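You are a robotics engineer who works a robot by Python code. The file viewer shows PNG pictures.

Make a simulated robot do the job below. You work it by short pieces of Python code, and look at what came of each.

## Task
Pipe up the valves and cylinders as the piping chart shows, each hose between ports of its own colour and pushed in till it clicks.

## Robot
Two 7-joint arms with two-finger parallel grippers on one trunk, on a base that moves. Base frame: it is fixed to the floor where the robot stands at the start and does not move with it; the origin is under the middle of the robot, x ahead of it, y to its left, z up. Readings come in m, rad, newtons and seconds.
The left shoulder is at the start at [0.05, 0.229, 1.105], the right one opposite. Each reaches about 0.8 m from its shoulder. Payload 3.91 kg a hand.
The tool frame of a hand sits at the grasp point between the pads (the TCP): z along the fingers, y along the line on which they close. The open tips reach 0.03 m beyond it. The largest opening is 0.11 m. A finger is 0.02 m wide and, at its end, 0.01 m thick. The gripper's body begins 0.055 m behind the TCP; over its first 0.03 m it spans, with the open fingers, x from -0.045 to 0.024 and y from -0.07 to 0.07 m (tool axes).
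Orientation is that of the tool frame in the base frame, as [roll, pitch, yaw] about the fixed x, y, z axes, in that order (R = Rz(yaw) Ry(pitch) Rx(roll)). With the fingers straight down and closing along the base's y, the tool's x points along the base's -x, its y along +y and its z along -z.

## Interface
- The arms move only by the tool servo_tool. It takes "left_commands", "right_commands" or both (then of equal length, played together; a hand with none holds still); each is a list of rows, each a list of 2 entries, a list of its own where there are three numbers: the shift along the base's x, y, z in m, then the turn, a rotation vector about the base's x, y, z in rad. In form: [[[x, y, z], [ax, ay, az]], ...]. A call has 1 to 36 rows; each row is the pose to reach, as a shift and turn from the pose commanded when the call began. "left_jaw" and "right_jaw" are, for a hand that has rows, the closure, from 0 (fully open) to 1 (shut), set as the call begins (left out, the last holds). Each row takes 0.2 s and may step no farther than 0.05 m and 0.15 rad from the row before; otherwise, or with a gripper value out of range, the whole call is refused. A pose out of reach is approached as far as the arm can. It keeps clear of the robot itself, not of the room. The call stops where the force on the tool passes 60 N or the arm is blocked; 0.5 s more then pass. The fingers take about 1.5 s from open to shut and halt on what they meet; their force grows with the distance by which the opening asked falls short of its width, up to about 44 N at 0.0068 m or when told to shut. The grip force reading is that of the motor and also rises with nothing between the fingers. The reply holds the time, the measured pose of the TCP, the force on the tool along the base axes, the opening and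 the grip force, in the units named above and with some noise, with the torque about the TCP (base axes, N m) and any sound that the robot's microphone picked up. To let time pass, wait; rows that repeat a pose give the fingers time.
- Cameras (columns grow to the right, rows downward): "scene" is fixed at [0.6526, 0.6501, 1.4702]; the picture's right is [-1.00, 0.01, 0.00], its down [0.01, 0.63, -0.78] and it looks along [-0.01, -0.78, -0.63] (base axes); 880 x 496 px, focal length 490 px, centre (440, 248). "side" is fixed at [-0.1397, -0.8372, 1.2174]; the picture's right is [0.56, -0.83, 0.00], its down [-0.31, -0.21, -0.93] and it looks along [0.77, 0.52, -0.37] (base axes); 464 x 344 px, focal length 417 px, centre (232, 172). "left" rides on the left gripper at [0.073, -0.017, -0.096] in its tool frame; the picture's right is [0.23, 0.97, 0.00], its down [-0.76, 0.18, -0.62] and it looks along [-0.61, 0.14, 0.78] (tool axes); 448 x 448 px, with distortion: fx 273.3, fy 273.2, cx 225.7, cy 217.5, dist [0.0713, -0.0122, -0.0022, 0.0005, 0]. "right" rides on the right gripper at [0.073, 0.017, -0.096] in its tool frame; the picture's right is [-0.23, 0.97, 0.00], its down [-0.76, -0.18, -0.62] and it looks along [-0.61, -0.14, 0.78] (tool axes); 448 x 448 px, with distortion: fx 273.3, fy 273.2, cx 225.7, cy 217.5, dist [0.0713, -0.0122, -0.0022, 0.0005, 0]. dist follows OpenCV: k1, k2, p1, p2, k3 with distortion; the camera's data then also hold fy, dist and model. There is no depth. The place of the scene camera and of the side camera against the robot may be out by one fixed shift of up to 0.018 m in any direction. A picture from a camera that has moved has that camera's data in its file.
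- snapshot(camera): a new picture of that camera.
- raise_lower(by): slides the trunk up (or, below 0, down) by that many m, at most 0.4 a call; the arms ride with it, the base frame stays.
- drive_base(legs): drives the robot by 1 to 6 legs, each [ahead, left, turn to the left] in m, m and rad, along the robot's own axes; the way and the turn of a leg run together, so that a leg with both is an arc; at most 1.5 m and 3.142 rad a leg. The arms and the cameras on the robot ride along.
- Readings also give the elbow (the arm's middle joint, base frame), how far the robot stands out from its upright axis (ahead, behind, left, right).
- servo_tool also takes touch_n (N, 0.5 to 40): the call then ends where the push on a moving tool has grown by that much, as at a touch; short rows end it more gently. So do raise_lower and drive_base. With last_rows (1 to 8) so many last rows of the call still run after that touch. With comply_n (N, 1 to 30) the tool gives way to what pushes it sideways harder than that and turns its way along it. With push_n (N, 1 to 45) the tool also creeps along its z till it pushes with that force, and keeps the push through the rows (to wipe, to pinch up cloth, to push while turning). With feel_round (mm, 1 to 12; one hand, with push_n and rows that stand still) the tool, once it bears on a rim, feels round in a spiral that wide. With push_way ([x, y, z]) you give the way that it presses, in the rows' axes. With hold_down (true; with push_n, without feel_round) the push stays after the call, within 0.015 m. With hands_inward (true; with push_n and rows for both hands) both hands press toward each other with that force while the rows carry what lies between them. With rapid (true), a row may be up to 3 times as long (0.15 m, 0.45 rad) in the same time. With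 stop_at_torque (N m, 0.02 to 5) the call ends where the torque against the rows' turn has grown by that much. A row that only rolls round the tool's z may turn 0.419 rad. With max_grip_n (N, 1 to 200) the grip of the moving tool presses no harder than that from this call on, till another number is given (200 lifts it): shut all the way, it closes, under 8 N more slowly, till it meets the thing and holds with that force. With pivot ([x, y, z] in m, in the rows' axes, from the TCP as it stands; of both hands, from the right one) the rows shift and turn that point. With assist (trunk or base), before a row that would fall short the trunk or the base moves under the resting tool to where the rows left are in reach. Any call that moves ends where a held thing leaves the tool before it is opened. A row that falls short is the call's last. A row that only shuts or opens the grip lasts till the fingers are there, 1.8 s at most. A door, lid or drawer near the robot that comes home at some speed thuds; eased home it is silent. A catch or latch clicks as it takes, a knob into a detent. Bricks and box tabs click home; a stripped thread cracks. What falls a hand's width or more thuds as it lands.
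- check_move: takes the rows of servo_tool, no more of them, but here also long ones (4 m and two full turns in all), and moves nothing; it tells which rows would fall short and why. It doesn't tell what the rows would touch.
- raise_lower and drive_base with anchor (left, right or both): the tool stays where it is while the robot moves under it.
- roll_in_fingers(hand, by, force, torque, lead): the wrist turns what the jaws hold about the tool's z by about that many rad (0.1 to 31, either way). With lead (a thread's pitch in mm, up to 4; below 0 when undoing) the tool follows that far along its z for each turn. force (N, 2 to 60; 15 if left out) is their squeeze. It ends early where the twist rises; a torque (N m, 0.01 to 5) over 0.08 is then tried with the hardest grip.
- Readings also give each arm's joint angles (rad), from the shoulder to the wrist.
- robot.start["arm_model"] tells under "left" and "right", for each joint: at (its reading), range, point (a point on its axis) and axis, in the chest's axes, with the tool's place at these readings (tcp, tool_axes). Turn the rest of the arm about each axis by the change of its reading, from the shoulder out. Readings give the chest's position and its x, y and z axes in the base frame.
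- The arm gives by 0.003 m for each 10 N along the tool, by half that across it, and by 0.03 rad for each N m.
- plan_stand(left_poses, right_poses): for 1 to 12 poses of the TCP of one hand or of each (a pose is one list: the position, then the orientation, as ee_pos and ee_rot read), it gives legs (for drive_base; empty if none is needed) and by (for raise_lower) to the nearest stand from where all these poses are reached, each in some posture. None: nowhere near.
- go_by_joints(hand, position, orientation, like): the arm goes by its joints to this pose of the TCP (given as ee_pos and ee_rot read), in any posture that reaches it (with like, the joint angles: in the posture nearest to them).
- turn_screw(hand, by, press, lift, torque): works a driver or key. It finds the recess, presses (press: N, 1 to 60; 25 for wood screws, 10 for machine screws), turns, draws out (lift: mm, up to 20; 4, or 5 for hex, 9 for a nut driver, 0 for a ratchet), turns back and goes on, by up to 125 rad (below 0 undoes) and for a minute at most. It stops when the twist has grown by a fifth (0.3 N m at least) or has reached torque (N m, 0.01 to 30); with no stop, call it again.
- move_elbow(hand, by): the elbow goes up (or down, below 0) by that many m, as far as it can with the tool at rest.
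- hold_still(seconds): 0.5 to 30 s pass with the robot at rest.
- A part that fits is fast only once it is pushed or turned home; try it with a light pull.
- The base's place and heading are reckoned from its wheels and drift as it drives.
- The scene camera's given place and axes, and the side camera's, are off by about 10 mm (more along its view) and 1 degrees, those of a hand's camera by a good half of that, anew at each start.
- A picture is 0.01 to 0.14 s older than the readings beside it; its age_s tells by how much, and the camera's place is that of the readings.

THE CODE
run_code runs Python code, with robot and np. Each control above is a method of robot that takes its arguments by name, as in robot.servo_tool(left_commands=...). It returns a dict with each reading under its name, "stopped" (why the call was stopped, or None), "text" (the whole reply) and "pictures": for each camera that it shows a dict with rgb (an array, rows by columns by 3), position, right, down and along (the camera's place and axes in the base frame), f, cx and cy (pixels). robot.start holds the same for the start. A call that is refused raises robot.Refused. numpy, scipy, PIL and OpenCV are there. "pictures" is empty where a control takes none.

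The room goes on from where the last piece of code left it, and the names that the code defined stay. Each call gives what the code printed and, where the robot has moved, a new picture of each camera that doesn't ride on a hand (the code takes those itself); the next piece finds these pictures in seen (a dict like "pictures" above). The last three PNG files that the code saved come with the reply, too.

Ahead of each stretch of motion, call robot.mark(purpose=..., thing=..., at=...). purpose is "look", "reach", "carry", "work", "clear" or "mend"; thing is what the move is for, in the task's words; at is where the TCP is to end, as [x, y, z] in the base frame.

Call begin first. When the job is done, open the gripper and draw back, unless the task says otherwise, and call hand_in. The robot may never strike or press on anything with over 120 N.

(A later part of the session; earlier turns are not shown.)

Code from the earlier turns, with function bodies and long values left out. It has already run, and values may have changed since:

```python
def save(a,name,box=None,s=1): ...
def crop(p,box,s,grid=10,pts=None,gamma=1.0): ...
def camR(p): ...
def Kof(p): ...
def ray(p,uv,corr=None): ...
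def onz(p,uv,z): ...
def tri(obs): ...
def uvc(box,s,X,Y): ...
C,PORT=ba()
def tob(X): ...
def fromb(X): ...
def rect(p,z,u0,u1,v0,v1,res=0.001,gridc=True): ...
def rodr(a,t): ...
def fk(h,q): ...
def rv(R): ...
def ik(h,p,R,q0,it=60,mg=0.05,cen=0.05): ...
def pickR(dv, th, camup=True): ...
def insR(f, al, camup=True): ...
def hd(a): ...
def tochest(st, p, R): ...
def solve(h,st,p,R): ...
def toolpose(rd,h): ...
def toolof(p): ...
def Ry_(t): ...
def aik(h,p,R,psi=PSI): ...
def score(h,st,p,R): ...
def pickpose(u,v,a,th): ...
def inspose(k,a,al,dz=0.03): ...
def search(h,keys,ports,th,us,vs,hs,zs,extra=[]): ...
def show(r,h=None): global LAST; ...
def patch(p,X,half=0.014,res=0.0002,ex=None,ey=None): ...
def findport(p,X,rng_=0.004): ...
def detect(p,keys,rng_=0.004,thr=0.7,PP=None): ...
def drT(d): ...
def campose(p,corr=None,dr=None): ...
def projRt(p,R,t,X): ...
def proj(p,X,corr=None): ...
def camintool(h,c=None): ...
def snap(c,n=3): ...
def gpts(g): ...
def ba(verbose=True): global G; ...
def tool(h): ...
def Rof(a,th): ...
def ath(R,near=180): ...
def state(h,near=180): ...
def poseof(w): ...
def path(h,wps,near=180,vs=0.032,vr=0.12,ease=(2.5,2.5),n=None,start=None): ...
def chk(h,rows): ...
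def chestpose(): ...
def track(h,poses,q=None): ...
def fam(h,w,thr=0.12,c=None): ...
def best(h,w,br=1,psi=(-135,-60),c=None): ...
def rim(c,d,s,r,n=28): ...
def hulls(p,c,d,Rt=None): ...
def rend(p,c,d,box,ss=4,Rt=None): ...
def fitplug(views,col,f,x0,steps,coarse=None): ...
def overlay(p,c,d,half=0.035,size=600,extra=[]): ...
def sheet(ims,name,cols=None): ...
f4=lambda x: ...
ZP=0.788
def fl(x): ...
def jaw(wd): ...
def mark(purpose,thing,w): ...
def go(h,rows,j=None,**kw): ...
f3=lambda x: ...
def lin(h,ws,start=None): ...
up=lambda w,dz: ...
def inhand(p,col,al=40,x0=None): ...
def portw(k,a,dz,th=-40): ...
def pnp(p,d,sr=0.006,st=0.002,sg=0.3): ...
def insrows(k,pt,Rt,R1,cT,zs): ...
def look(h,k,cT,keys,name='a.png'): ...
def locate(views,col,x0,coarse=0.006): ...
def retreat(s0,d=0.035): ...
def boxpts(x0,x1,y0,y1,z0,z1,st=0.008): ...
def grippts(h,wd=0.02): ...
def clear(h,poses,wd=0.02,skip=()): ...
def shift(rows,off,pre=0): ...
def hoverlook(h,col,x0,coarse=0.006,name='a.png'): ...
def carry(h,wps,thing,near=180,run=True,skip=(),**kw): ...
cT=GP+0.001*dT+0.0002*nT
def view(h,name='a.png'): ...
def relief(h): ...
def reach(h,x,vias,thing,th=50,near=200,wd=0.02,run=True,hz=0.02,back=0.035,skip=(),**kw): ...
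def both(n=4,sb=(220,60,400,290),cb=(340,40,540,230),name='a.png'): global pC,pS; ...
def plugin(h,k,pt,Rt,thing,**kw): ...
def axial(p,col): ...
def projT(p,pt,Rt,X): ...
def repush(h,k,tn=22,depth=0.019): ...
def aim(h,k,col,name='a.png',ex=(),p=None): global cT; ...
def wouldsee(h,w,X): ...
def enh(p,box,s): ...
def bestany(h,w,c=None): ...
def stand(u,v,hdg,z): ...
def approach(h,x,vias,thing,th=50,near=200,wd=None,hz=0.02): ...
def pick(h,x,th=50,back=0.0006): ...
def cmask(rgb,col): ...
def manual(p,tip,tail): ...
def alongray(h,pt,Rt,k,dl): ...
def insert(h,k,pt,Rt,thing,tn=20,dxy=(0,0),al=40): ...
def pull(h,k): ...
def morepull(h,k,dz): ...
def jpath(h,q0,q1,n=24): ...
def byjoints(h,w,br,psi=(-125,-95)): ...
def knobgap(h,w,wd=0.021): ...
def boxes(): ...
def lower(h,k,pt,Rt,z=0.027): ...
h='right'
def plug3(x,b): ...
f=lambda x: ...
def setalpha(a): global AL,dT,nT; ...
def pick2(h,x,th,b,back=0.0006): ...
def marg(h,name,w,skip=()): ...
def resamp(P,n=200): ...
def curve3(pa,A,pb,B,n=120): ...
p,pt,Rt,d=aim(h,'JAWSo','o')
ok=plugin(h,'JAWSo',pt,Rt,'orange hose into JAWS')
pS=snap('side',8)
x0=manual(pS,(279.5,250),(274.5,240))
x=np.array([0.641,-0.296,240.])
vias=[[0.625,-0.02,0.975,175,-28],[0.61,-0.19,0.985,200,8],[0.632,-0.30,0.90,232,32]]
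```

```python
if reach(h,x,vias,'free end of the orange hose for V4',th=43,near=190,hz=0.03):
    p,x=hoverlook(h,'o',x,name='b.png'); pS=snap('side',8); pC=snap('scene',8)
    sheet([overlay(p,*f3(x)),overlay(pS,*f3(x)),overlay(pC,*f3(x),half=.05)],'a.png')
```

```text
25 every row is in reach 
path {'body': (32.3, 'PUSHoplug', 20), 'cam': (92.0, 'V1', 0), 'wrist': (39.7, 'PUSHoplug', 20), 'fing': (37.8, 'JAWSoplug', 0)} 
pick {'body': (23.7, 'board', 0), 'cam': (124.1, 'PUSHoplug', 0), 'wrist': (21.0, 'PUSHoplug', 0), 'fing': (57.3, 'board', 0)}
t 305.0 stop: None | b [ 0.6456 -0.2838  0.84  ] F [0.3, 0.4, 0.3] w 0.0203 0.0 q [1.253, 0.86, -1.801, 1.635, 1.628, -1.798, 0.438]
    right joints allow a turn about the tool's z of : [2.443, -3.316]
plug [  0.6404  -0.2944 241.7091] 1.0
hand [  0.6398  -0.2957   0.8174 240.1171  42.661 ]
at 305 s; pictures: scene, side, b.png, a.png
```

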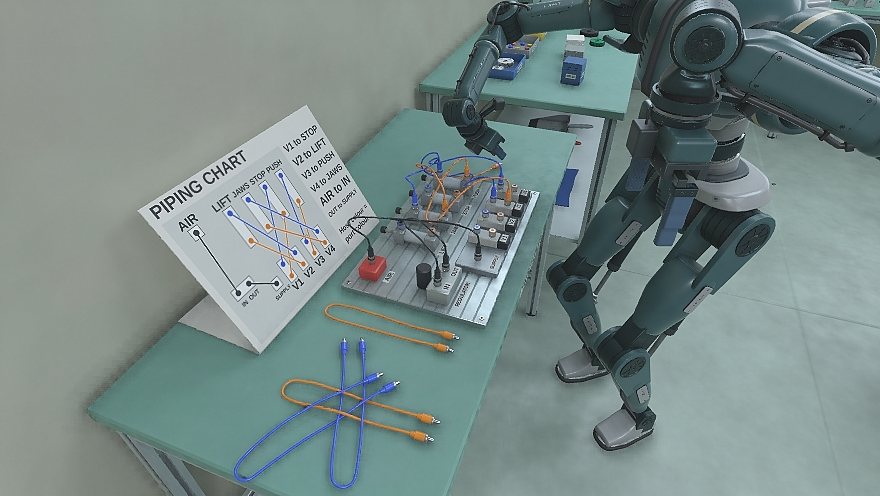

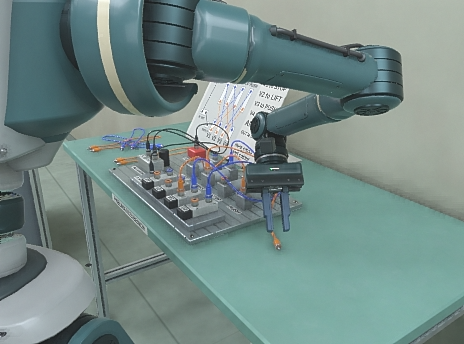

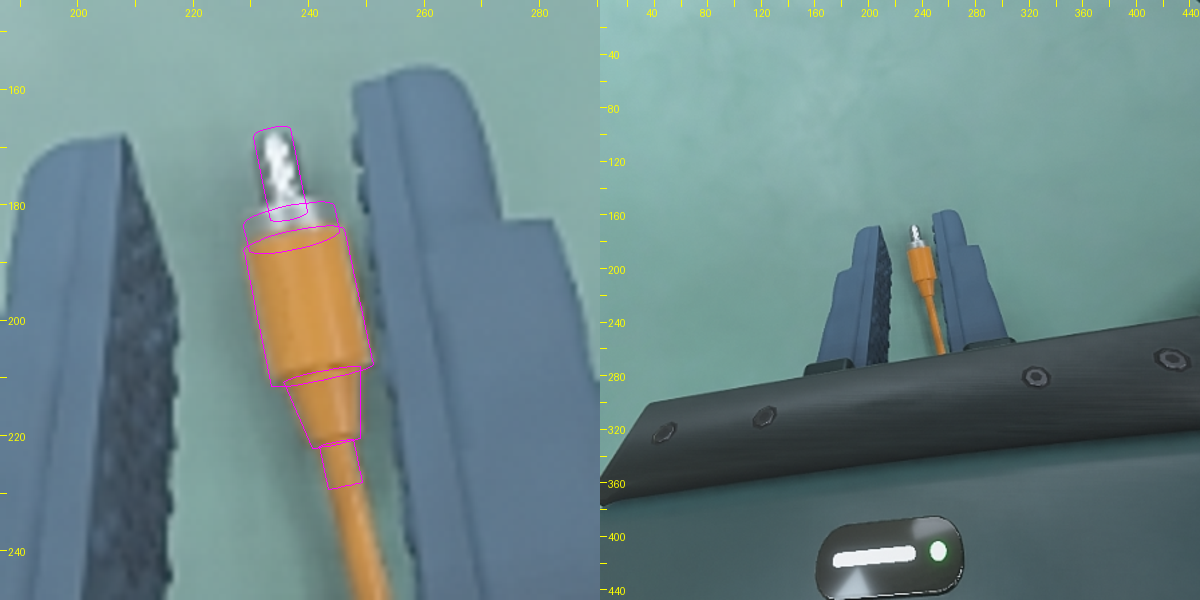

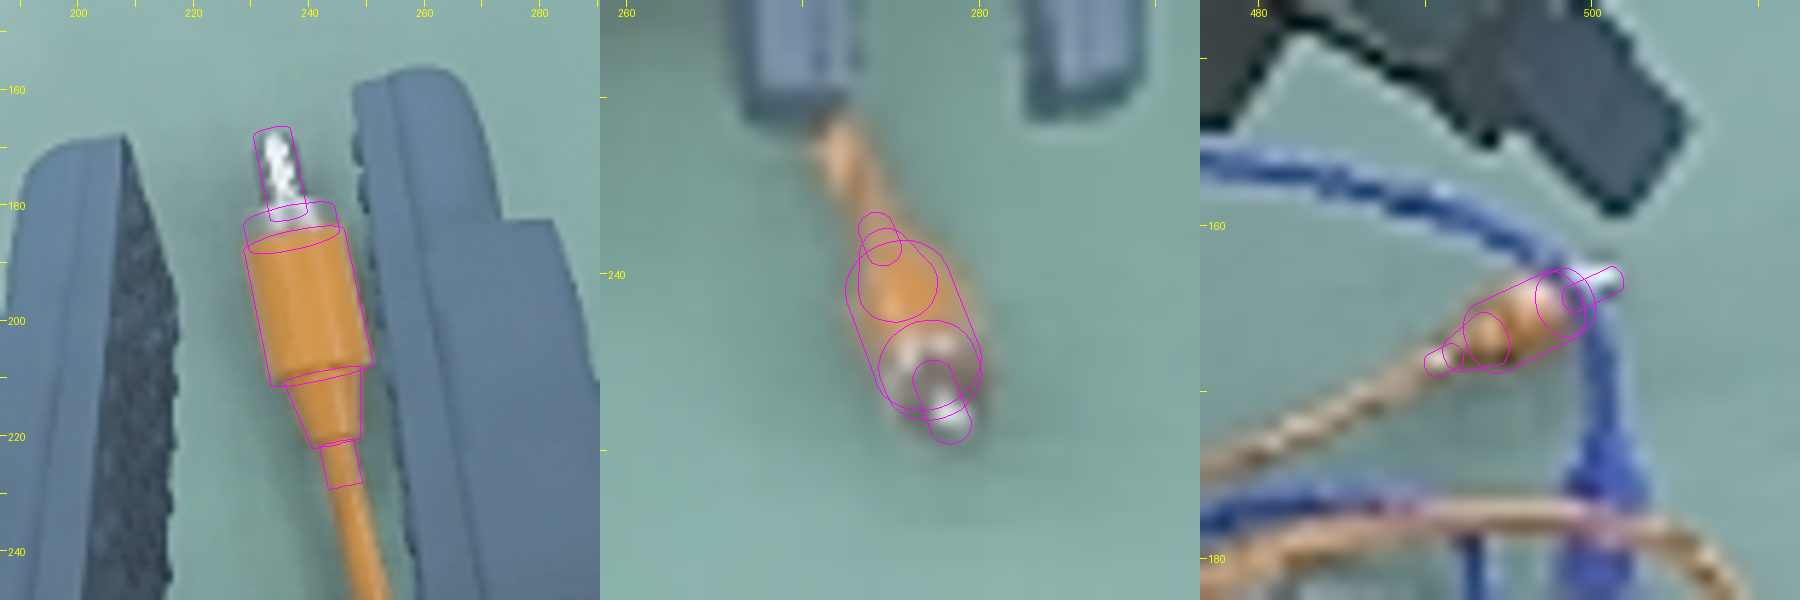

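```python
TH=45; setalpha(90-TH)
wT=portw('V4o',182,0.036,-AL)
wps=[[0.636,-0.295,0.84,238,38],[0.59,-0.25,0.895,205,2],[0.556,-0.16,0.905,184,-36],up(wT,0.012)]
rows,poses=path(h,wps,near=210,start=poseof(np.r_[x[:2],ZP,x[2],TH])); T=track(h,poses); print(len(rows),[round(t[1],2) for t in T],max(t[0] for t in T),np.round(T[-1][2],2),clear(h,poses,0.012))
print(clear(h,[poseof(np.r_[x[:2],ZP,x[2],TH])]))
p0,R0=tool(h); rr=lin(h,[np.r_[x[:2],ZP,x[2],TH]])+[[fl(p_-p0),fl(rv(R_@R0.T))] for p_,R_ in poses]+lin(h,[portw('V4o',182,z,-AL) for z in (.03,.01,0.0)]); print(chk(h,rr))
```

```text
20 [np.float64(0.24), np.float64(0.24), np.float64(0.26), np.float64(0.31), np.float64(0.36), np.float64(0.41), np.float64(0.41), np.float64(0.34), np.float64(0.26), np.float64(0.19), np.float64(0.12), np.float64(0.06), np.float64(0.05), np.float64(0.05), np.float64(0.05), np.float64(0.05), np.float64(0.05), np.float64(0.06), np.float64(0.05), np.float64(0.05)] 0.016648289065276767 [ 1.47  0.25 -2.1   2.27  0.83 -1.96  2.75] {'body': (25.1, 'PUSHoplug', 0), 'cam': (107.2, 'table', 19), 'wrist': (22.3, 'PUSHoplug', 0), 'fing': (30.9, 'V4bplug', 19)}
{'body': (20.8, 'board', 0), 'cam': (118.2, 'PUSHoplug', 0), 'wrist': (14.5, 'PUSHoplug', 0), 'fing': (54.0, 'board', 0)}
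right hand would fall short: row 15, 16 (row 15: joint 4 at its end (1 is at the shoulder); short by 0.004 m and 0.035 rad; another posture of the arm reaches the last pose; with assist the robot looks for a place from which the rows are in reach)
at 305 s; pictures: scene, side
```

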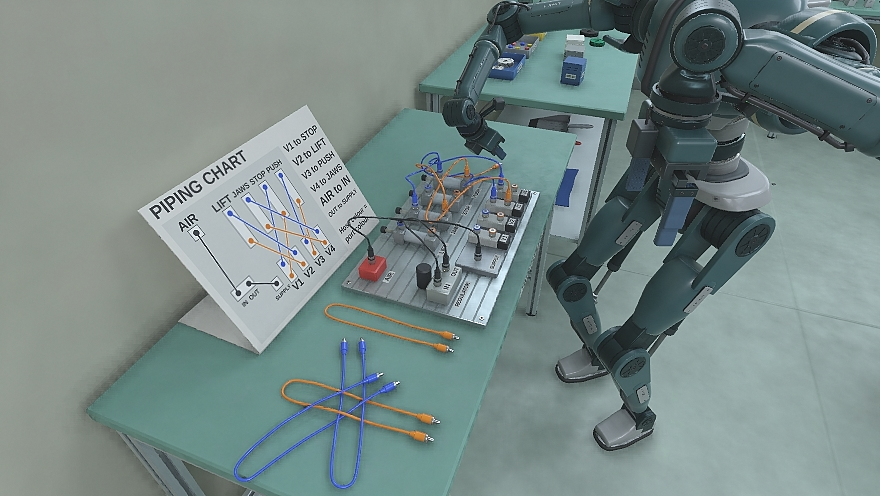

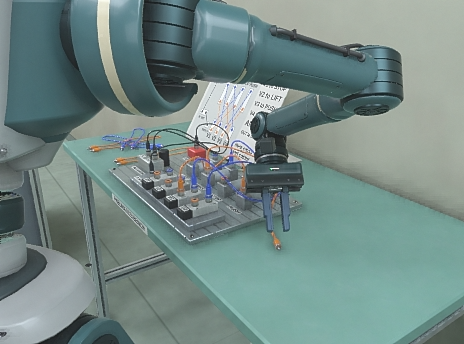

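```python
wT=portw('V4o',180,0.036,-AL)
wps=[[0.636,-0.295,0.835,236,39],[0.59,-0.235,0.885,196,10],[0.556,-0.15,0.897,180,-27],up(wT,0.011)]
rows,poses=path(h,wps,near=210,start=poseof(np.r_[x[:2],ZP,x[2],TH])); T=track(h,poses); print(len(rows),[float(round(t[1],2)) for t in T],max(t[0] for t in T),np.round(T[-1][2],2),clear(h,poses,0.012))
p0,R0=tool(h); rr=lin(h,[np.r_[x[:2],ZP,x[2],TH]])+[[fl(p_-p0),fl(rv(R_@R0.T))] for p_,R_ in poses]+lin(h,[portw('V4o',180,z,-AL) for z in (.03,.01,0.0)]); t=chk(h,rr); print(t)
if t.startswith('every') and pick2(h,x,TH,0):
    if carry(h,wps,'orange hose to V4',near=210): p,pt,Rt,d=aim(h,'V4o','o')
```

```text
20 [0.24, 0.24, 0.27, 0.32, 0.37, 0.42, 0.47, 0.44, 0.37, 0.3, 0.23, 0.17, 0.14, 0.12, 0.13, 0.15, 0.11, 0.06, 0.05, 0.05] 6.914120545741e-05 [ 1.48  0.24 -2.09  2.25  0.86 -1.96  2.78] {'body': (24.7, 'PUSHoplug', 0), 'cam': (106.2, 'table', 19), 'wrist': (22.9, 'PUSHoplug', 0), 'fing': (30.4, 'V4bplug', 19)}
every row is in reach
t 308.2 stop: stopped in row 13 (right hand): the force on the tool changed by as much as was asked; the commanded pose now lies on the row's line, as far along as the tool got | b [ 0.6468 -0.28    0.8082] F [-0.5, -0.2, 1.3] w 0.0203 0.2 q [1.19, 0.784, -1.819, 1.511, 1.604, -1.78, 0.372]
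    right joints allow a turn about the tool's z of : [2.618, -3.316]
    stopped in row 13 (right hand) : the force on the tool changed by as much as was asked; the commanded pose now lies on the row's line, as far along as the tool got
at [  0.641   -0.2929   0.7868 241.7646  44.9724]
rise 0.0003681204973382032
t 309.1 stop: None | b [ 0.6469 -0.28    0.8083] F [0.4, -0.5, -0.6] w 0.0104 44.6 q [1.19, 0.784, -1.819, 1.511, 1.604, -1.78, 0.372]
    left_mean force : [0.08, -0.14, -0.09]
    right_mean force : [0.28, 0.35, 0.02]
    right joints allow a turn about the tool's z of : [2.618, -3.316]
20 every row is in reach {'body': (55.6, 'PUSHoplug', 0), 'cam': (106.2, 'table', 17), 'wrist': (68.8, 'PUSHoplug', 0), 'fing': (30.4, 'V4bplug', 17)}
t 313.6 stop: None | b [ 0.5305 -0.1307  0.9027] F [0.0, 0.2, -0.2] w 0.0105 44.7 q [1.405, 0.271, -2.035, 2.25, 0.803, -2.019, 2.723]
    right joints allow a turn about the tool's z of : [0.175, -5.236]
['STOPo', 'V4o'] rms 0.03 rot [-0.287  -2.3298 -2.5641] shift [-0.8998 -1.5893 -0.1822] sd [1.2627 0.8697 0.9113] 
axial 1.5 plug-port mm [ 1.5777 -1.3691 45.7251] [179.7 -45.3]
at 314 s; pictures: scene, side, a.png
```

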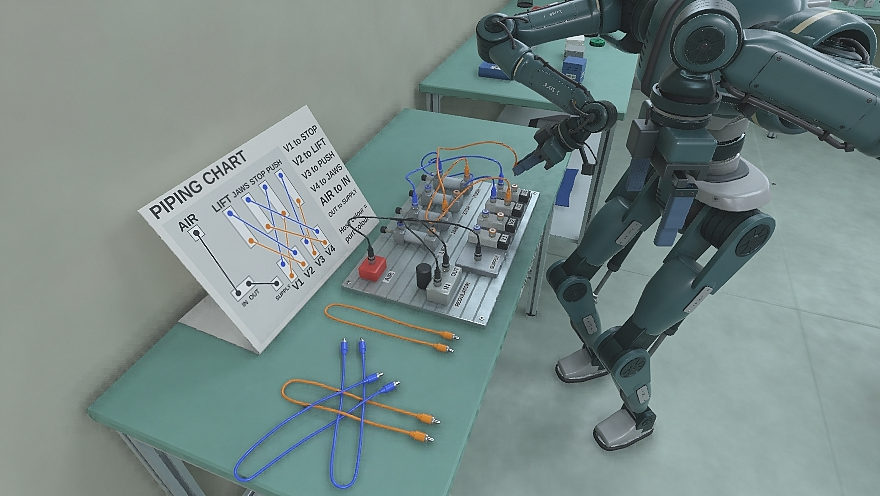

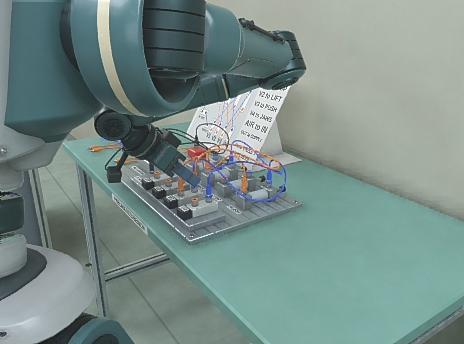

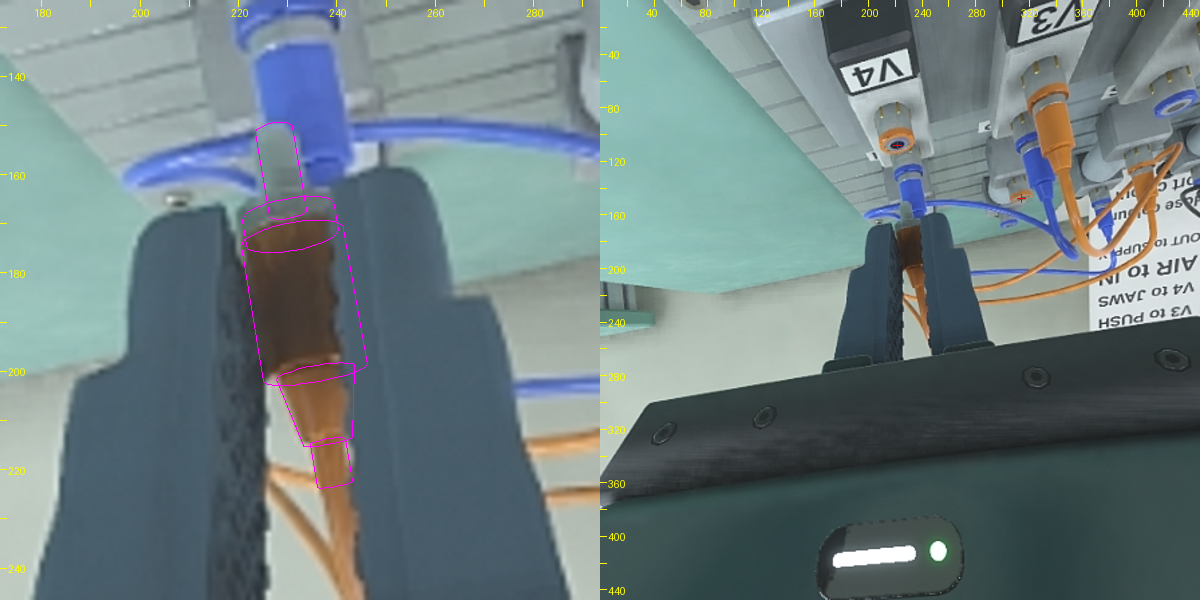

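```python
d2=detect(p,['V4o','STOPo','STOPb','V2b'],0.009,0.88); print({k:(np.round(v[0],1),round(v[1],2)) for k,v in d2.items()})
(pt2,Rt2),xx,e,sd=pnp(p,d2); print(e,xx*1000,sd*1000,tob(pt2+Rt2@cT-PORT['V4o'])*1000)
```

```text
{'V4o': (array([221.6, 107.9]), np.float32(0.94)), 'STOPo': (array([314.5, 147.8]), np.float32(0.93)), 'V2b': (array([429.5,  80. ]), np.float32(0.94))}
[[-0.0044 -0.0184]
 [-0.0844  0.0246]
 [ 0.0356  0.0117]] [ 0.7114 -0.7468 -4.1947 -1.6078 -1.2092  0.3367] [2.7491 2.67   3.0251 0.4524 0.4104 0.355 ] [ 0.7524 -1.3048 46.2047]
at 314 s; pictures: none, as the robot has not moved
```

```python
ok=plugin(h,'V4o',pt2,Rt2,'orange hose into V4',al=AL); p=view(h); print(ok)
```

```text
t 317.0 stop: stopped in row 14 (right hand): the force on the tool changed by as much as was asked; the commanded pose now lies on the row's line, as far along as the tool got | b [ 0.5298 -0.1287  0.868 ] F [-2.1, -0.3, 4.3] w 0.0105 44.7 q [1.347, 0.243, -2.098, 2.169, 0.74, -1.979, 2.735]
    right joints allow a turn about the tool's z of : [0.349, -6.109]
    heard : snap
    stopped in row 14 (right hand) : the force on the tool changed by as much as was asked; the commanded pose now lies on the row's line, as far along as the tool got
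height over port about 12.2 F [-1.8437 -1.0492  4.3   ]
t 317.8 stop: None | b [ 0.5302 -0.1279  0.8713] F [-2.9, 0.8, -8.6] w 0.0105 44.3 q [1.354, 0.258, -2.084, 2.18, 0.75, -1.962, 2.719]
    left_mean force : [0.4, 0.04, -0.07]
    right_mean force : [-2.55, 0.3, -9.7]
    right joints allow a turn about the tool's z of : [0.175, -6.109]
HOLDS [-2.55, 0.3, -9.7] rose 3.3
True
at 318 s; pictures: scene, side, a.png
```

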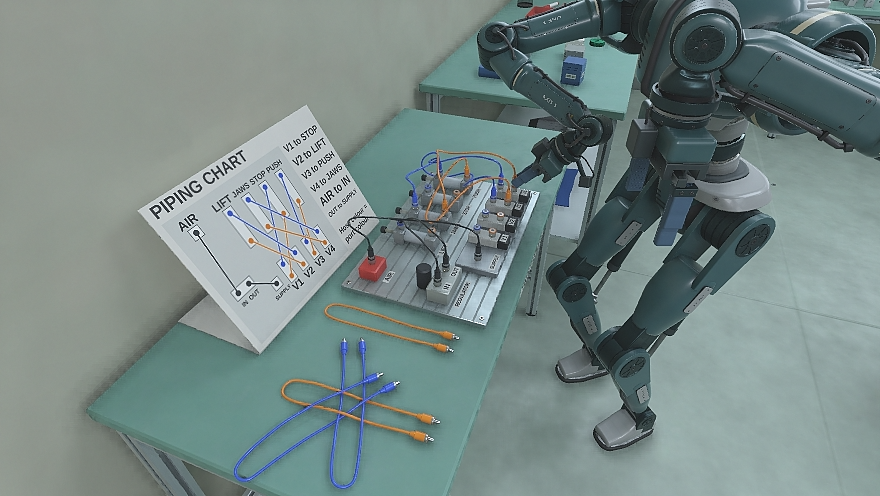

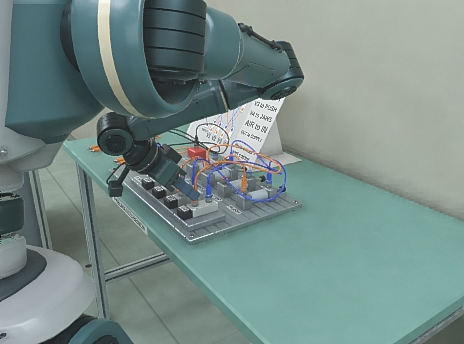

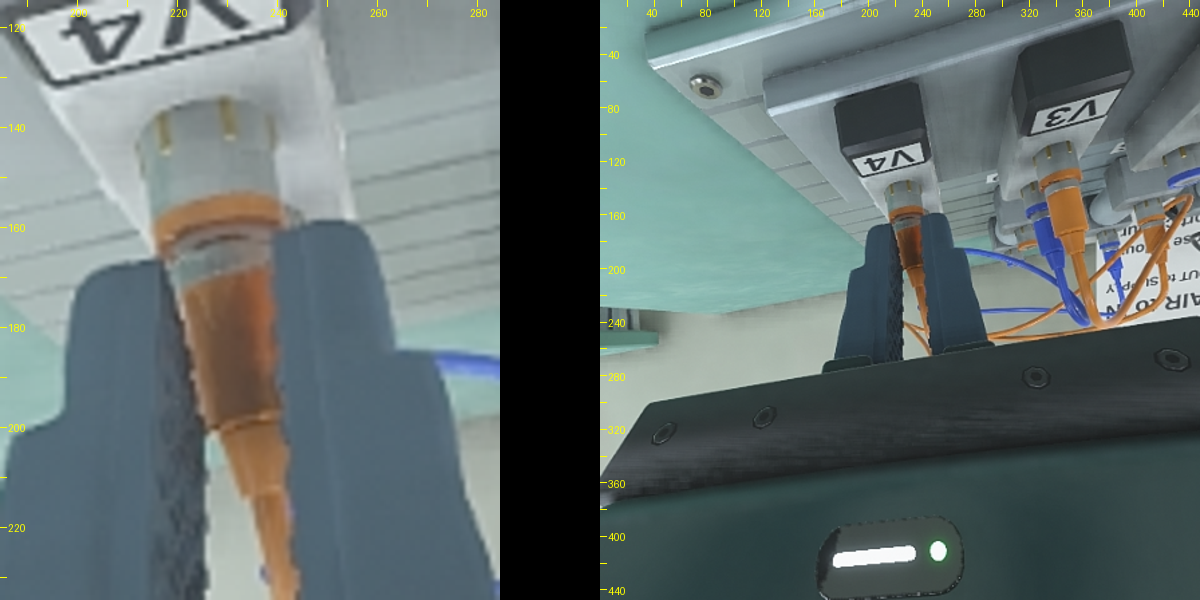

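```python
mark('work','orange hose into V4',portw('V4o',180,0.011,-AL))
r=go(h,[[[-0.0005,0,z],[0,0,0]] for z in (-0.004,-0.0065,-0.0065)]); p=view(h)
```

```text
t 318.5 stop: None | b [ 0.5303 -0.1285  0.8701] F [-2.0, -1.1, 8.9] w 0.0105 44.1 q [1.346, 0.246, -2.091, 2.171, 0.738, -1.981, 2.73]
    right joints allow a turn about the tool's z of : [0.349, -6.109]
at 319 s; pictures: scene, side, a.png
```

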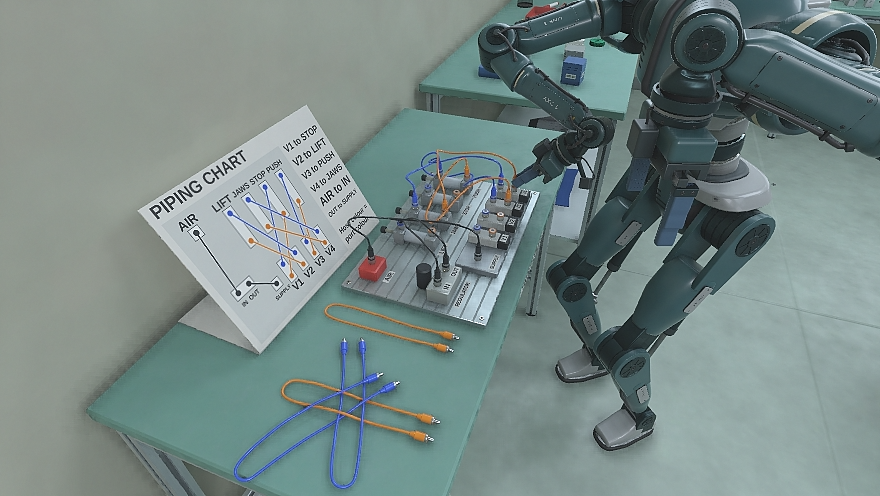

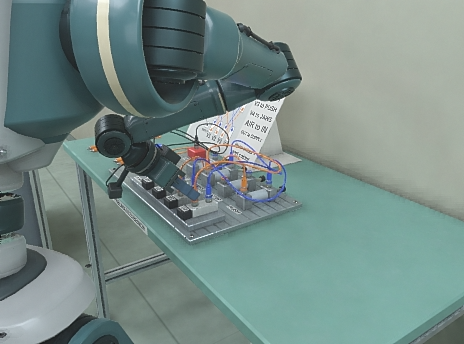

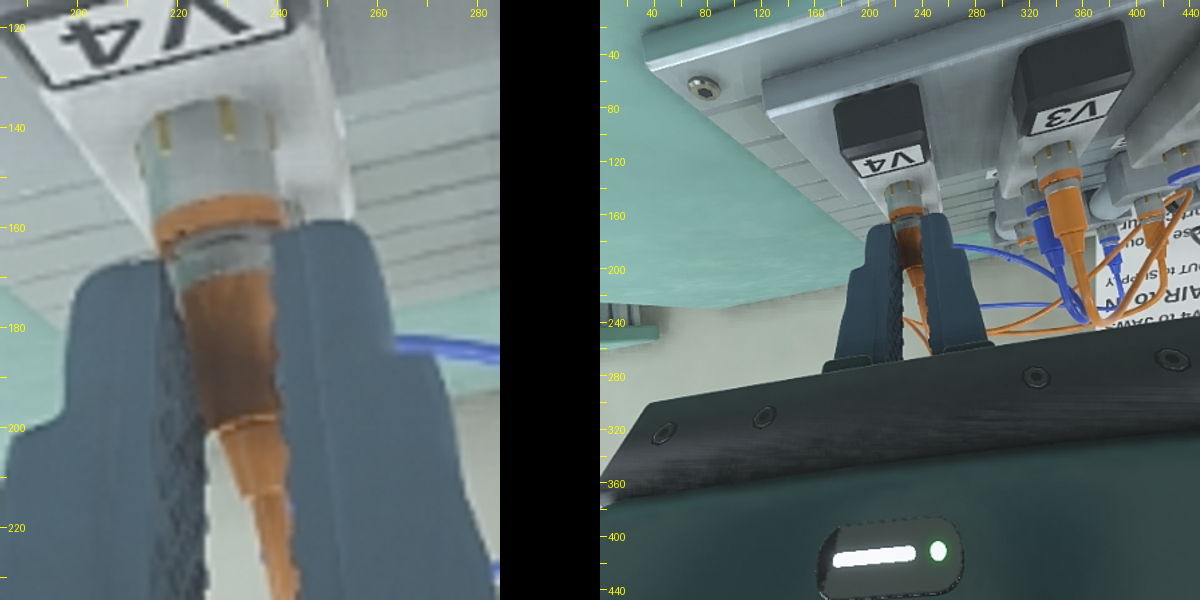

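```python
mark('mend','orange hose into V4',portw('V4o',180,0.011,-AL))
z1=tool(h)[0][2]
r=go(h,[[[0,0,float(-z)],[0,0,0]] for z in np.arange(0.001,0.0131,0.002)],touch_n=13); print('sank',round((z1-tool(h)[0][2])*1000,1)); p=view(h)
```

```text
t 320.1 stop: stopped in row 5 (right hand): the force on the tool changed by as much as was asked; the commanded pose now lies on the row's line, as far along as the tool got | b [ 0.5298 -0.1285  0.8679] F [-2.8, -1.2, 2.8] w 0.0105 43.8 q [1.339, 0.25, -2.086, 2.169, 0.735, -1.984, 2.728]
    right joints allow a turn about the tool's z of : [0.349, -6.109]
    stopped in row 5 (right hand) : the force on the tool changed by as much as was asked; the commanded pose now lies on the row's line, as far along as the tool got
sank 0.7
at 320 s; pictures: scene, side, a.png
```

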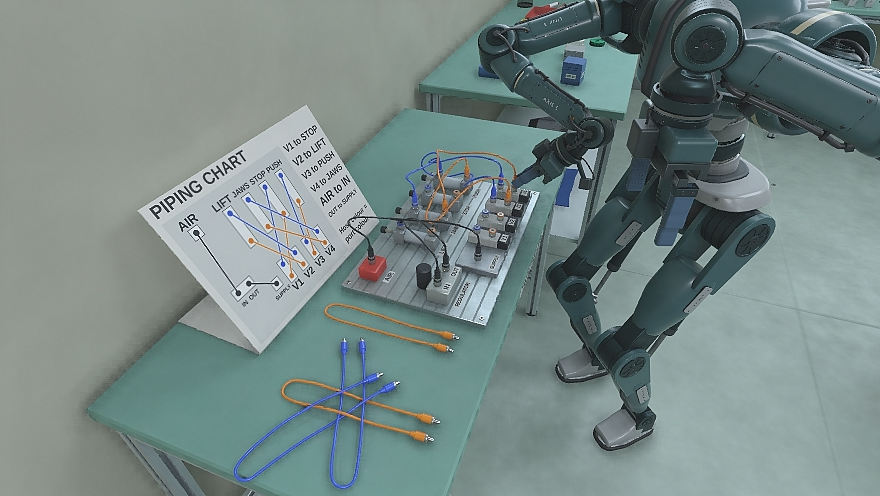

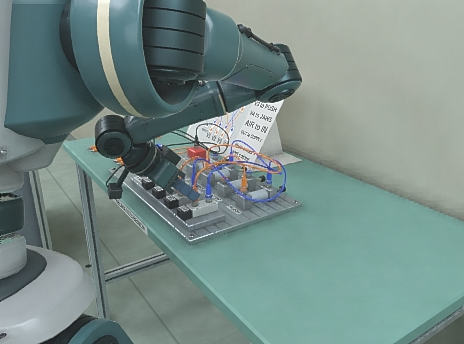

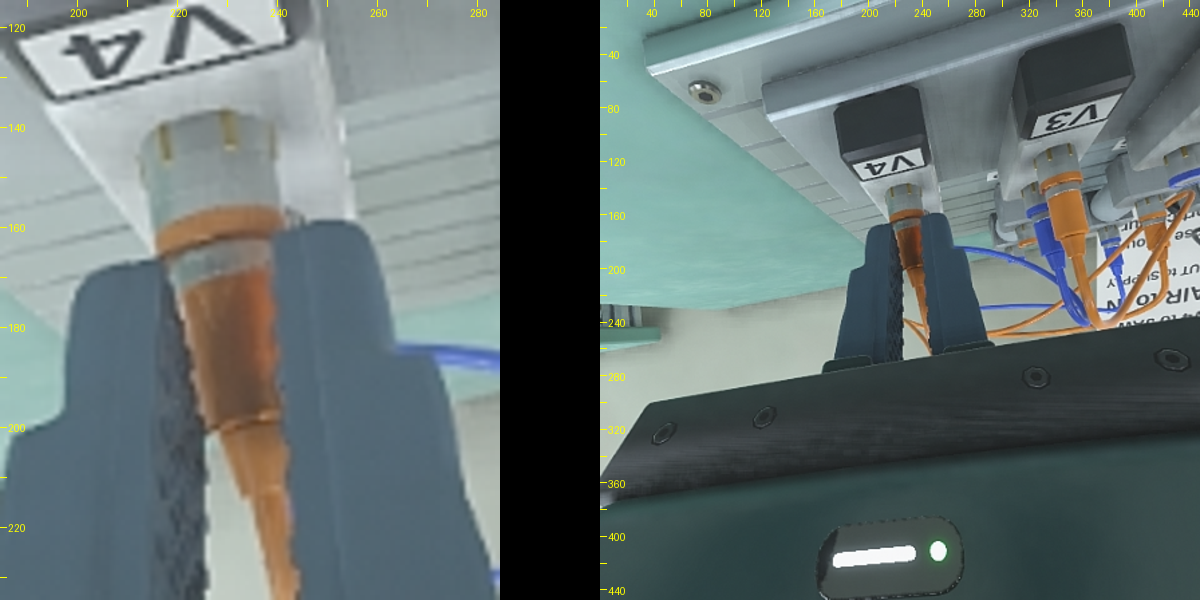

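View /workdir/runs/start0

```text
427M	/workdir/runs/start0
520K	/workdir/runs/start0/a.png
400K	/workdir/runs/start0/b.png
472K	/workdir/runs/start0/c.png
4.0K	/workdir/runs/start0/now.json
324M	/workdir/runs/start0/pics
4.0K	/workdir/runs/start0/pics/000_left.json
244K	/workdir/runs/start0/pics/000_left.png
4.0K	/workdir/runs/start0/pics/000_right.json
244K	/workdir/runs/start0/pics/000_right.png
4.0K	/workdir/runs/start0/pics/000_scene.json
628K	/workdir/runs/start0/pics/000_scene.png
4.0K	/workdir/runs/start0/pics/000_side.json
232K	/workdir/runs/start0/pics/000_side.png
4.0K	/workdir/runs/start0/pics/001_scene.json
628K	/workdir/runs/start0/pics/001_scene.png
4.0K	/workdir/runs/start0/pics/001_side.json
228K	/workdir/runs/start0/pics/001_side.png
4.0K	/workdir/runs/start0/pics/002_scene.json
628K	/workdir/runs/start0/pics/002_scene.png
4.0K	/workdir/runs/start0/pics/003_side.json
232K	/workdir/runs/start0/pics/003_side.png
4.0K	/workdir/runs/start0/pics/004_left.json
244K	/workdir/runs/start0/pics/004_left.png
4.0K	/workdir/runs/start0/pics/005_right.json
244K	/workdir/runs/start0/pics/005_right.png
4.0K	/workdir/runs/start0/pics/006_scene.json
628K	/workdir/runs/start0/pics/006_scene.png
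4.0K	/workdir/runs/start0/pics/007_scene.json
628K	/workdir/runs/start0/pics/007_scene.png
4.0K	/workdir/runs/start0/pics/008_scene.json
628K	/workdir/runs/start0/pics/008_scene.png
4.0K	/workdir/runs/start0/pics/009_scene.json
628K	/workdir/runs/start0/pics/009_scene.png
4.0K	/workdir/runs/start0/pics/010_scene.json
628K	/workdir/runs/start0/pics/010_scene.png
4.0K	/workdir/runs/start0/pics/011_scene.json
628K	/workdir/runs/start0/pics/011_scene.png
4.0K	/workdir/runs/start0/pics/012_side.json
232K	/workdir/runs/start0/pics/012_side.png
4.0K	/workdir/runs/start0/pics/013_side.json
232K	/workdir/runs/start0/pics/013_side.png
4.0K	/workdir/runs/start0/pics/014_side.json
232K	/workdir/runs/start0/pics/014_side.png
4.0K	/workdir/runs/start0/pics/015_side.json
232K	/workdir/runs/start0/pics/015_side.png
4.0K	/workdir/runs/start0/pics/016_side.json
232K	/workdir/runs/start0/pics/016_side.png
4.0K	/workdir/runs/start0/pics/017_side.json
232K	/workdir/runs/start0/pics/017_side.png
4.0K	/workdir/runs/start0/pics/018_left.json
244K	/workdir/runs/start0/pics/018_left.png
4.0K	/workdir/runs/start0/pics/019_left.json
240K	/workdir/runs/start0/pics/019_left.png
4.0K	/workdir/runs/start0/pics/020_left.json
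244K	/workdir/runs/start0/pics/020_left.png
4.0K	/workdir/runs/start0/pics/021_left.json
244K	/workdir/runs/start0/pics/021_left.png
4.0K	/workdir/runs/start0/pics/022_left.json
240K	/workdir/runs/start0/pics/022_left.png
4.0K	/workdir/runs/start0/pics/023_left.json
244K	/workdir/runs/start0/pics/023_left.png
4.0K	/workdir/runs/start0/pics/024_right.json
248K	/workdir/runs/start0/pics/024_right.png
4.0K	/workdir/runs/start0/pics/025_right.json
248K	/workdir/runs/start0/pics/025_right.png
4.0K	/workdir/runs/start0/pics/026_right.json
248K	/workdir/runs/start0/pics/026_right.png
4.0K	/workdir/runs/start0/pics/027_right.json
248K	/workdir/runs/start0/pics/027_right.png
4.0K	/workdir/runs/start0/pics/028_right.json
248K	/workdir/runs/start0/pics/028_right.png
4.0K	/workdir/runs/start0/pics/029_right.json
244K	/workdir/runs/start0/pics/029_right.png
4.0K	/workdir/runs/start0/pics/030_right.json
252K	/workdir/runs/start0/pics/030_right.png
4.0K	/workdir/runs/start0/pics/032_scene.json
628K	/workdir/runs/start0/pics/032_scene.png
4.0K	/workdir/runs/start0/pics/032_side.json
232K	/workdir/runs/start0/pics/032_side.png
4.0K	/workdir/runs/start0/pics/033_left.json
244K	/workdir/runs/start0/pics/033_left.png
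4.0K	/workdir/runs/start0/pics/034_left.json
244K	/workdir/runs/start0/pics/034_left.png
4.0K	/workdir/runs/start0/pics/035_left.json
248K	/workdir/runs/start0/pics/035_left.png
4.0K	/workdir/runs/start0/pics/036_left.json
244K	/workdir/runs/start0/pics/036_left.png
4.0K	/workdir/runs/start0/pics/037_left.json
244K	/workdir/runs/start0/pics/037_left.png
4.0K	/workdir/runs/start0/pics/038_right.json
244K	/workdir/runs/start0/pics/038_right.png
4.0K	/workdir/runs/start0/pics/039_right.json
248K	/workdir/runs/start0/pics/039_right.png
4.0K	/workdir/runs/start0/pics/040_right.json
244K	/workdir/runs/start0/pics/040_right.png
4.0K	/workdir/runs/start0/pics/041_right.json
244K	/workdir/runs/start0/pics/041_right.png
4.0K	/workdir/runs/start0/pics/042_right.json
244K	/workdir/runs/start0/pics/042_right.png
4.0K	/workdir/runs/start0/pics/045_left.json
260K	/workdir/runs/start0/pics/045_left.png
4.0K	/workdir/runs/start0/pics/046_left.json
264K	/workdir/runs/start0/pics/046_left.png
4.0K	/workdir/runs/start0/pics/047_left.json
260K	/workdir/runs/start0/pics/047_left.png
4.0K	/workdir/runs/start0/pics/048_left.json
256K	/workdir/runs/start0/pics/048_left.png
4.0K	/workdir/runs/start0/pics/049_right.json
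264K	/workdir/runs/start0/pics/049_right.png
4.0K	/workdir/runs/start0/pics/050_right.json
264K	/workdir/runs/start0/pics/050_right.png
4.0K	/workdir/runs/start0/pics/051_right.json
268K	/workdir/runs/start0/pics/051_right.png
4.0K	/workdir/runs/start0/pics/052_right.json
268K	/workdir/runs/start0/pics/052_right.png
4.0K	/workdir/runs/start0/pics/053_scene.json
612K	/workdir/runs/start0/pics/053_scene.png
4.0K	/workdir/runs/start0/pics/053_side.json
232K	/workdir/runs/start0/pics/053_side.png
4.0K	/workdir/runs/start0/pics/054_right.json
264K	/workdir/runs/start0/pics/054_right.png
4.0K	/workdir/runs/start0/pics/055_left.json
260K	/workdir/runs/start0/pics/055_left.png
4.0K	/workdir/runs/start0/pics/056_right.json
268K	/workdir/runs/start0/pics/056_right.png
4.0K	/workdir/runs/start0/pics/057_left.json
260K	/workdir/runs/start0/pics/057_left.png
4.0K	/workdir/runs/start0/pics/060_scene.json
612K	/workdir/runs/start0/pics/060_scene.png
4.0K	/workdir/runs/start0/pics/060_side.json
232K	/workdir/runs/start0/pics/060_side.png
4.0K	/workdir/runs/start0/pics/061_left.json
260K	/workdir/runs/start0/pics/061_left.png
4.0K	/workdir/runs/start0/pics/063_scene.json
612K	/workdir/runs/start0/pics/063_scene.png
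4.0K	/workdir/runs/start0/pics/063_side.json
232K	/workdir/runs/start0/pics/063_side.png
4.0K	/workdir/runs/start0/pics/065_right.json
252K	/workdir/runs/start0/pics/065_right.png
4.0K	/workdir/runs/start0/pics/066_right.json
248K	/workdir/runs/start0/pics/066_right.png
4.0K	/workdir/runs/start0/pics/067_right.json
252K	/workdir/runs/start0/pics/067_right.png
4.0K	/workdir/runs/start0/pics/068_right.json
252K	/workdir/runs/start0/pics/068_right.png
4.0K	/workdir/runs/start0/pics/069_right.json
248K	/workdir/runs/start0/pics/069_right.png
4.0K	/workdir/runs/start0/pics/070_scene.json
616K	/workdir/runs/start0/pics/070_scene.png
4.0K	/workdir/runs/start0/pics/070_side.json
236K	/workdir/runs/start0/pics/070_side.png
4.0K	/workdir/runs/start0/pics/071_left.json
264K	/workdir/runs/start0/pics/071_left.png
4.0K	/workdir/runs/start0/pics/072_right.json
248K	/workdir/runs/start0/pics/072_right.png
4.0K	/workdir/runs/start0/pics/074_right.json
236K	/workdir/runs/start0/pics/074_right.png
4.0K	/workdir/runs/start0/pics/075_right.json
232K	/workdir/runs/start0/pics/075_right.png
4.0K	/workdir/runs/start0/pics/076_right.json
232K	/workdir/runs/start0/pics/076_right.png
4.0K	/workdir/runs/start0/pics/077_right.json
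232K	/workdir/runs/start0/pics/077_right.png
4.0K	/workdir/runs/start0/pics/078_left.json
236K	/workdir/runs/start0/pics/078_left.png
4.0K	/workdir/runs/start0/pics/079_left.json
244K	/workdir/runs/start0/pics/079_left.png
4.0K	/workdir/runs/start0/pics/080_left.json
236K	/workdir/runs/start0/pics/080_left.png
4.0K	/workdir/runs/start0/pics/081_scene.json
620K	/workdir/runs/start0/pics/081_scene.png
4.0K	/workdir/runs/start0/pics/081_side.json
236K	/workdir/runs/start0/pics/081_side.png
4.0K	/workdir/runs/start0/pics/082_right.json
228K	/workdir/runs/start0/pics/082_right.png
4.0K	/workdir/runs/start0/pics/084_right.json
228K	/workdir/runs/start0/pics/084_right.png
< truncated lines 179-1739 >
236K	/workdir/runs/start0/pics/904_side.png
4.0K	/workdir/runs/start0/pics/905_side.json
236K	/workdir/runs/start0/pics/905_side.png
4.0K	/workdir/runs/start0/pics/906_side.json
236K	/workdir/runs/start0/pics/906_side.png
4.0K	/workdir/runs/start0/pics/907_side.json
236K	/workdir/runs/start0/pics/907_side.png
4.0K	/workdir/runs/start0/pics/908_side.json
236K	/workdir/runs/start0/pics/908_side.png
4.0K	/workdir/runs/start0/pics/909_side.json
236K	/workdir/runs/start0/pics/909_side.png
4.0K	/workdir/runs/start0/pics/910_scene.json
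612K	/workdir/runs/start0/pics/910_scene.png
4.0K	/workdir/runs/start0/pics/911_scene.json
612K	/workdir/runs/start0/pics/911_scene.png
4.0K	/workdir/runs/start0/pics/912_scene.json
612K	/workdir/runs/start0/pics/912_scene.png
4.0K	/workdir/runs/start0/pics/913_scene.json
612K	/workdir/runs/start0/pics/913_scene.png
4.0K	/workdir/runs/start0/pics/914_scene.json
612K	/workdir/runs/start0/pics/914_scene.png
4.0K	/workdir/runs/start0/pics/915_scene.json
612K	/workdir/runs/start0/pics/915_scene.png
4.0K	/workdir/runs/start0/pics/916_scene.json
612K	/workdir/runs/start0/pics/916_scene.png
4.0K	/workdir/runs/start0/pics/917_scene.json
612K	/workdir/runs/start0/pics/917_scene.png
4.0K	/workdir/runs/start0/pics/918_left.json
244K	/workdir/runs/start0/pics/918_left.png
4.0K	/workdir/runs/start0/pics/919_left.json
240K	/workdir/runs/start0/pics/919_left.png
4.0K	/workdir/runs/start0/pics/920_left.json
240K	/workdir/runs/start0/pics/920_left.png
4.0K	/workdir/runs/start0/pics/921_right.json
228K	/workdir/runs/start0/pics/921_right.png
4.0K	/workdir/runs/start0/pics/922_right.json
228K	/workdir/runs/start0/pics/922_right.png
4.0K	/workdir/runs/start0/pics/924_right.json
228K	/workdir/runs/start0/pics/924_right.png
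4.0K	/workdir/runs/start0/pics/926_right.json
224K	/workdir/runs/start0/pics/926_right.png
4.0K	/workdir/runs/start0/pics/929_right.json
268K	/workdir/runs/start0/pics/929_right.png
4.0K	/workdir/runs/start0/pics/930_right.json
272K	/workdir/runs/start0/pics/930_right.png
4.0K	/workdir/runs/start0/pics/931_right.json
268K	/workdir/runs/start0/pics/931_right.png
4.0K	/workdir/runs/start0/pics/932_scene.json
612K	/workdir/runs/start0/pics/932_scene.png
4.0K	/workdir/runs/start0/pics/932_side.json
224K	/workdir/runs/start0/pics/932_side.png
4.0K	/workdir/runs/start0/pics/934_right.json
276K	/workdir/runs/start0/pics/934_right.png
4.0K	/workdir/runs/start0/pics/935_right.json
272K	/workdir/runs/start0/pics/935_right.png
4.0K	/workdir/runs/start0/pics/936_right.json
280K	/workdir/runs/start0/pics/936_right.png
4.0K	/workdir/runs/start0/pics/937_scene.json
612K	/workdir/runs/start0/pics/937_scene.png
4.0K	/workdir/runs/start0/pics/937_side.json
224K	/workdir/runs/start0/pics/937_side.png
4.0K	/workdir/runs/start0/pics/938_right.json
268K	/workdir/runs/start0/pics/938_right.png
4.0K	/workdir/runs/start0/pics/940_right.json
272K	/workdir/runs/start0/pics/940_right.png
4.0K	/workdir/runs/start0/pics/942_right.json
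276K	/workdir/runs/start0/pics/942_right.png
4.0K	/workdir/runs/start0/pics/943_right.json
272K	/workdir/runs/start0/pics/943_right.png
4.0K	/workdir/runs/start0/pics/944_right.json
268K	/workdir/runs/start0/pics/944_right.png
4.0K	/workdir/runs/start0/pics/945_scene.json
612K	/workdir/runs/start0/pics/945_scene.png
4.0K	/workdir/runs/start0/pics/945_side.json
224K	/workdir/runs/start0/pics/945_side.png
4.0K	/workdir/runs/start0/pics/946_side.json
220K	/workdir/runs/start0/pics/946_side.png
4.0K	/workdir/runs/start0/pics/947_side.json
224K	/workdir/runs/start0/pics/947_side.png
4.0K	/workdir/runs/start0/pics/948_side.json
224K	/workdir/runs/start0/pics/948_side.png
4.0K	/workdir/runs/start0/pics/949_side.json
220K	/workdir/runs/start0/pics/949_side.png
4.0K	/workdir/runs/start0/pics/950_side.json
224K	/workdir/runs/start0/pics/950_side.png
4.0K	/workdir/runs/start0/pics/951_side.json
224K	/workdir/runs/start0/pics/951_side.png
4.0K	/workdir/runs/start0/pics/952_side.json
220K	/workdir/runs/start0/pics/952_side.png
4.0K	/workdir/runs/start0/pics/953_side.json
220K	/workdir/runs/start0/pics/953_side.png
4.0K	/workdir/runs/start0/pics/954_scene.json
612K	/workdir/runs/start0/pics/954_scene.png
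4.0K	/workdir/runs/start0/pics/955_scene.json
612K	/workdir/runs/start0/pics/955_scene.png
4.0K	/workdir/runs/start0/pics/956_scene.json
612K	/workdir/runs/start0/pics/956_scene.png
4.0K	/workdir/runs/start0/pics/957_scene.json
612K	/workdir/runs/start0/pics/957_scene.png
4.0K	/workdir/runs/start0/pics/958_right.json
272K	/workdir/runs/start0/pics/958_right.png
4.0K	/workdir/runs/start0/pics/959_right.json
276K	/workdir/runs/start0/pics/959_right.png
4.0K	/workdir/runs/start0/pics/961_scene.json
612K	/workdir/runs/start0/pics/961_scene.png
4.0K	/workdir/runs/start0/pics/961_side.json
220K	/workdir/runs/start0/pics/961_side.png
4.0K	/workdir/runs/start0/pics/962_right.json
276K	/workdir/runs/start0/pics/962_right.png
4.0K	/workdir/runs/start0/pics/963_right.json
272K	/workdir/runs/start0/pics/963_right.png
4.0K	/workdir/runs/start0/pics/966_right.json
208K	/workdir/runs/start0/pics/966_right.png
4.0K	/workdir/runs/start0/pics/967_right.json
208K	/workdir/runs/start0/pics/967_right.png
4.0K	/workdir/runs/start0/pics/968_right.json
208K	/workdir/runs/start0/pics/968_right.png
4.0K	/workdir/runs/start0/pics/969_right.json
208K	/workdir/runs/start0/pics/969_right.png
4.0K	/workdir/runs/start0/pics/970_side.json
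228K	/workdir/runs/start0/pics/970_side.png
4.0K	/workdir/runs/start0/pics/971_side.json
228K	/workdir/runs/start0/pics/971_side.png
4.0K	/workdir/runs/start0/pics/972_side.json
228K	/workdir/runs/start0/pics/972_side.png
4.0K	/workdir/runs/start0/pics/973_side.json
228K	/workdir/runs/start0/pics/973_side.png
4.0K	/workdir/runs/start0/pics/974_side.json
228K	/workdir/runs/start0/pics/974_side.png
4.0K	/workdir/runs/start0/pics/975_side.json
228K	/workdir/runs/start0/pics/975_side.png
4.0K	/workdir/runs/start0/pics/976_side.json
228K	/workdir/runs/start0/pics/976_side.png
4.0K	/workdir/runs/start0/pics/977_side.json
228K	/workdir/runs/start0/pics/977_side.png
4.0K	/workdir/runs/start0/pics/978_scene.json
616K	/workdir/runs/start0/pics/978_scene.png
4.0K	/workdir/runs/start0/pics/979_scene.json
616K	/workdir/runs/start0/pics/979_scene.png
4.0K	/workdir/runs/start0/pics/980_scene.json
616K	/workdir/runs/start0/pics/980_scene.png
4.0K	/workdir/runs/start0/pics/981_scene.json
616K	/workdir/runs/start0/pics/981_scene.png
4.0K	/workdir/runs/start0/pics/982_scene.json
616K	/workdir/runs/start0/pics/982_scene.png
4.0K	/workdir/runs/start0/pics/983_scene.json
616K	/workdir/runs/start0/pics/983_scene.png
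4.0K	/workdir/runs/start0/pics/984_scene.json
616K	/workdir/runs/start0/pics/984_scene.png
4.0K	/workdir/runs/start0/pics/985_scene.json
616K	/workdir/runs/start0/pics/985_scene.png
4.0K	/workdir/runs/start0/pics/986_scene.json
616K	/workdir/runs/start0/pics/986_scene.png
4.0K	/workdir/runs/start0/pics/986_side.json
228K	/workdir/runs/start0/pics/986_side.png
4.0K	/workdir/runs/start0/pics/987_right.json
208K	/workdir/runs/start0/pics/987_right.png
4.0K	/workdir/runs/start0/pics/988_right.json
208K	/workdir/runs/start0/pics/988_right.png
4.0K	/workdir/runs/start0/pics/989_right.json
208K	/workdir/runs/start0/pics/989_right.png
4.0K	/workdir/runs/start0/pics/991_scene.json
616K	/workdir/runs/start0/pics/991_scene.png
4.0K	/workdir/runs/start0/pics/991_side.json
228K	/workdir/runs/start0/pics/991_side.png
4.0K	/workdir/runs/start0/pics/992_right.json
212K	/workdir/runs/start0/pics/992_right.png
4.0K	/workdir/runs/start0/pics/993_right.json
208K	/workdir/runs/start0/pics/993_right.png
4.0K	/workdir/runs/start0/pics/994_right.json
208K	/workdir/runs/start0/pics/994_right.png
4.0K	/workdir/runs/start0/pics/996_right.json
208K	/workdir/runs/start0/pics/996_right.png
4.0K	/workdir/runs/start0/pics/997_right.json
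208K	/workdir/runs/start0/pics/997_right.png
4.0K	/workdir/runs/start0/pics/999_right.json
208K	/workdir/runs/start0/pics/999_right.png
0	/workdir/runs/start0/printed.txt
```

```python
import glob,json,os
fs=sorted(glob.glob('/workdir/runs/start0/pics/*_right.json'),key=lambda f:int(os.path.basename(f).split('_')[0]))
print(len(fs),open(fs[-1]).read()[:700]); print(p.keys())
```

```text
374 {"position": [0.3414, -0.2524, 0.8861], "right": [0.5153, 0.8417, 0.161], "down": [0.0207, -0.2001, 0.9795], "along": [0.8568, -0.5013, -0.1205], "f": 273.3, "cx": 225.7, "cy": 217.5, "fy": 273.2, "dist": [0.0713, -0.0122, -0.0022, 0.0005, 0], "model": "radial", "age_s": 0.048}
dict_keys(['position', 'right', 'down', 'along', 'f', 'cx', 'cy', 'fy', 'dist', 'model', 'age_s', 'rgb', 'cam', 'read', 'st'])
at 320 s; pictures: none, as the robot has not moved
```

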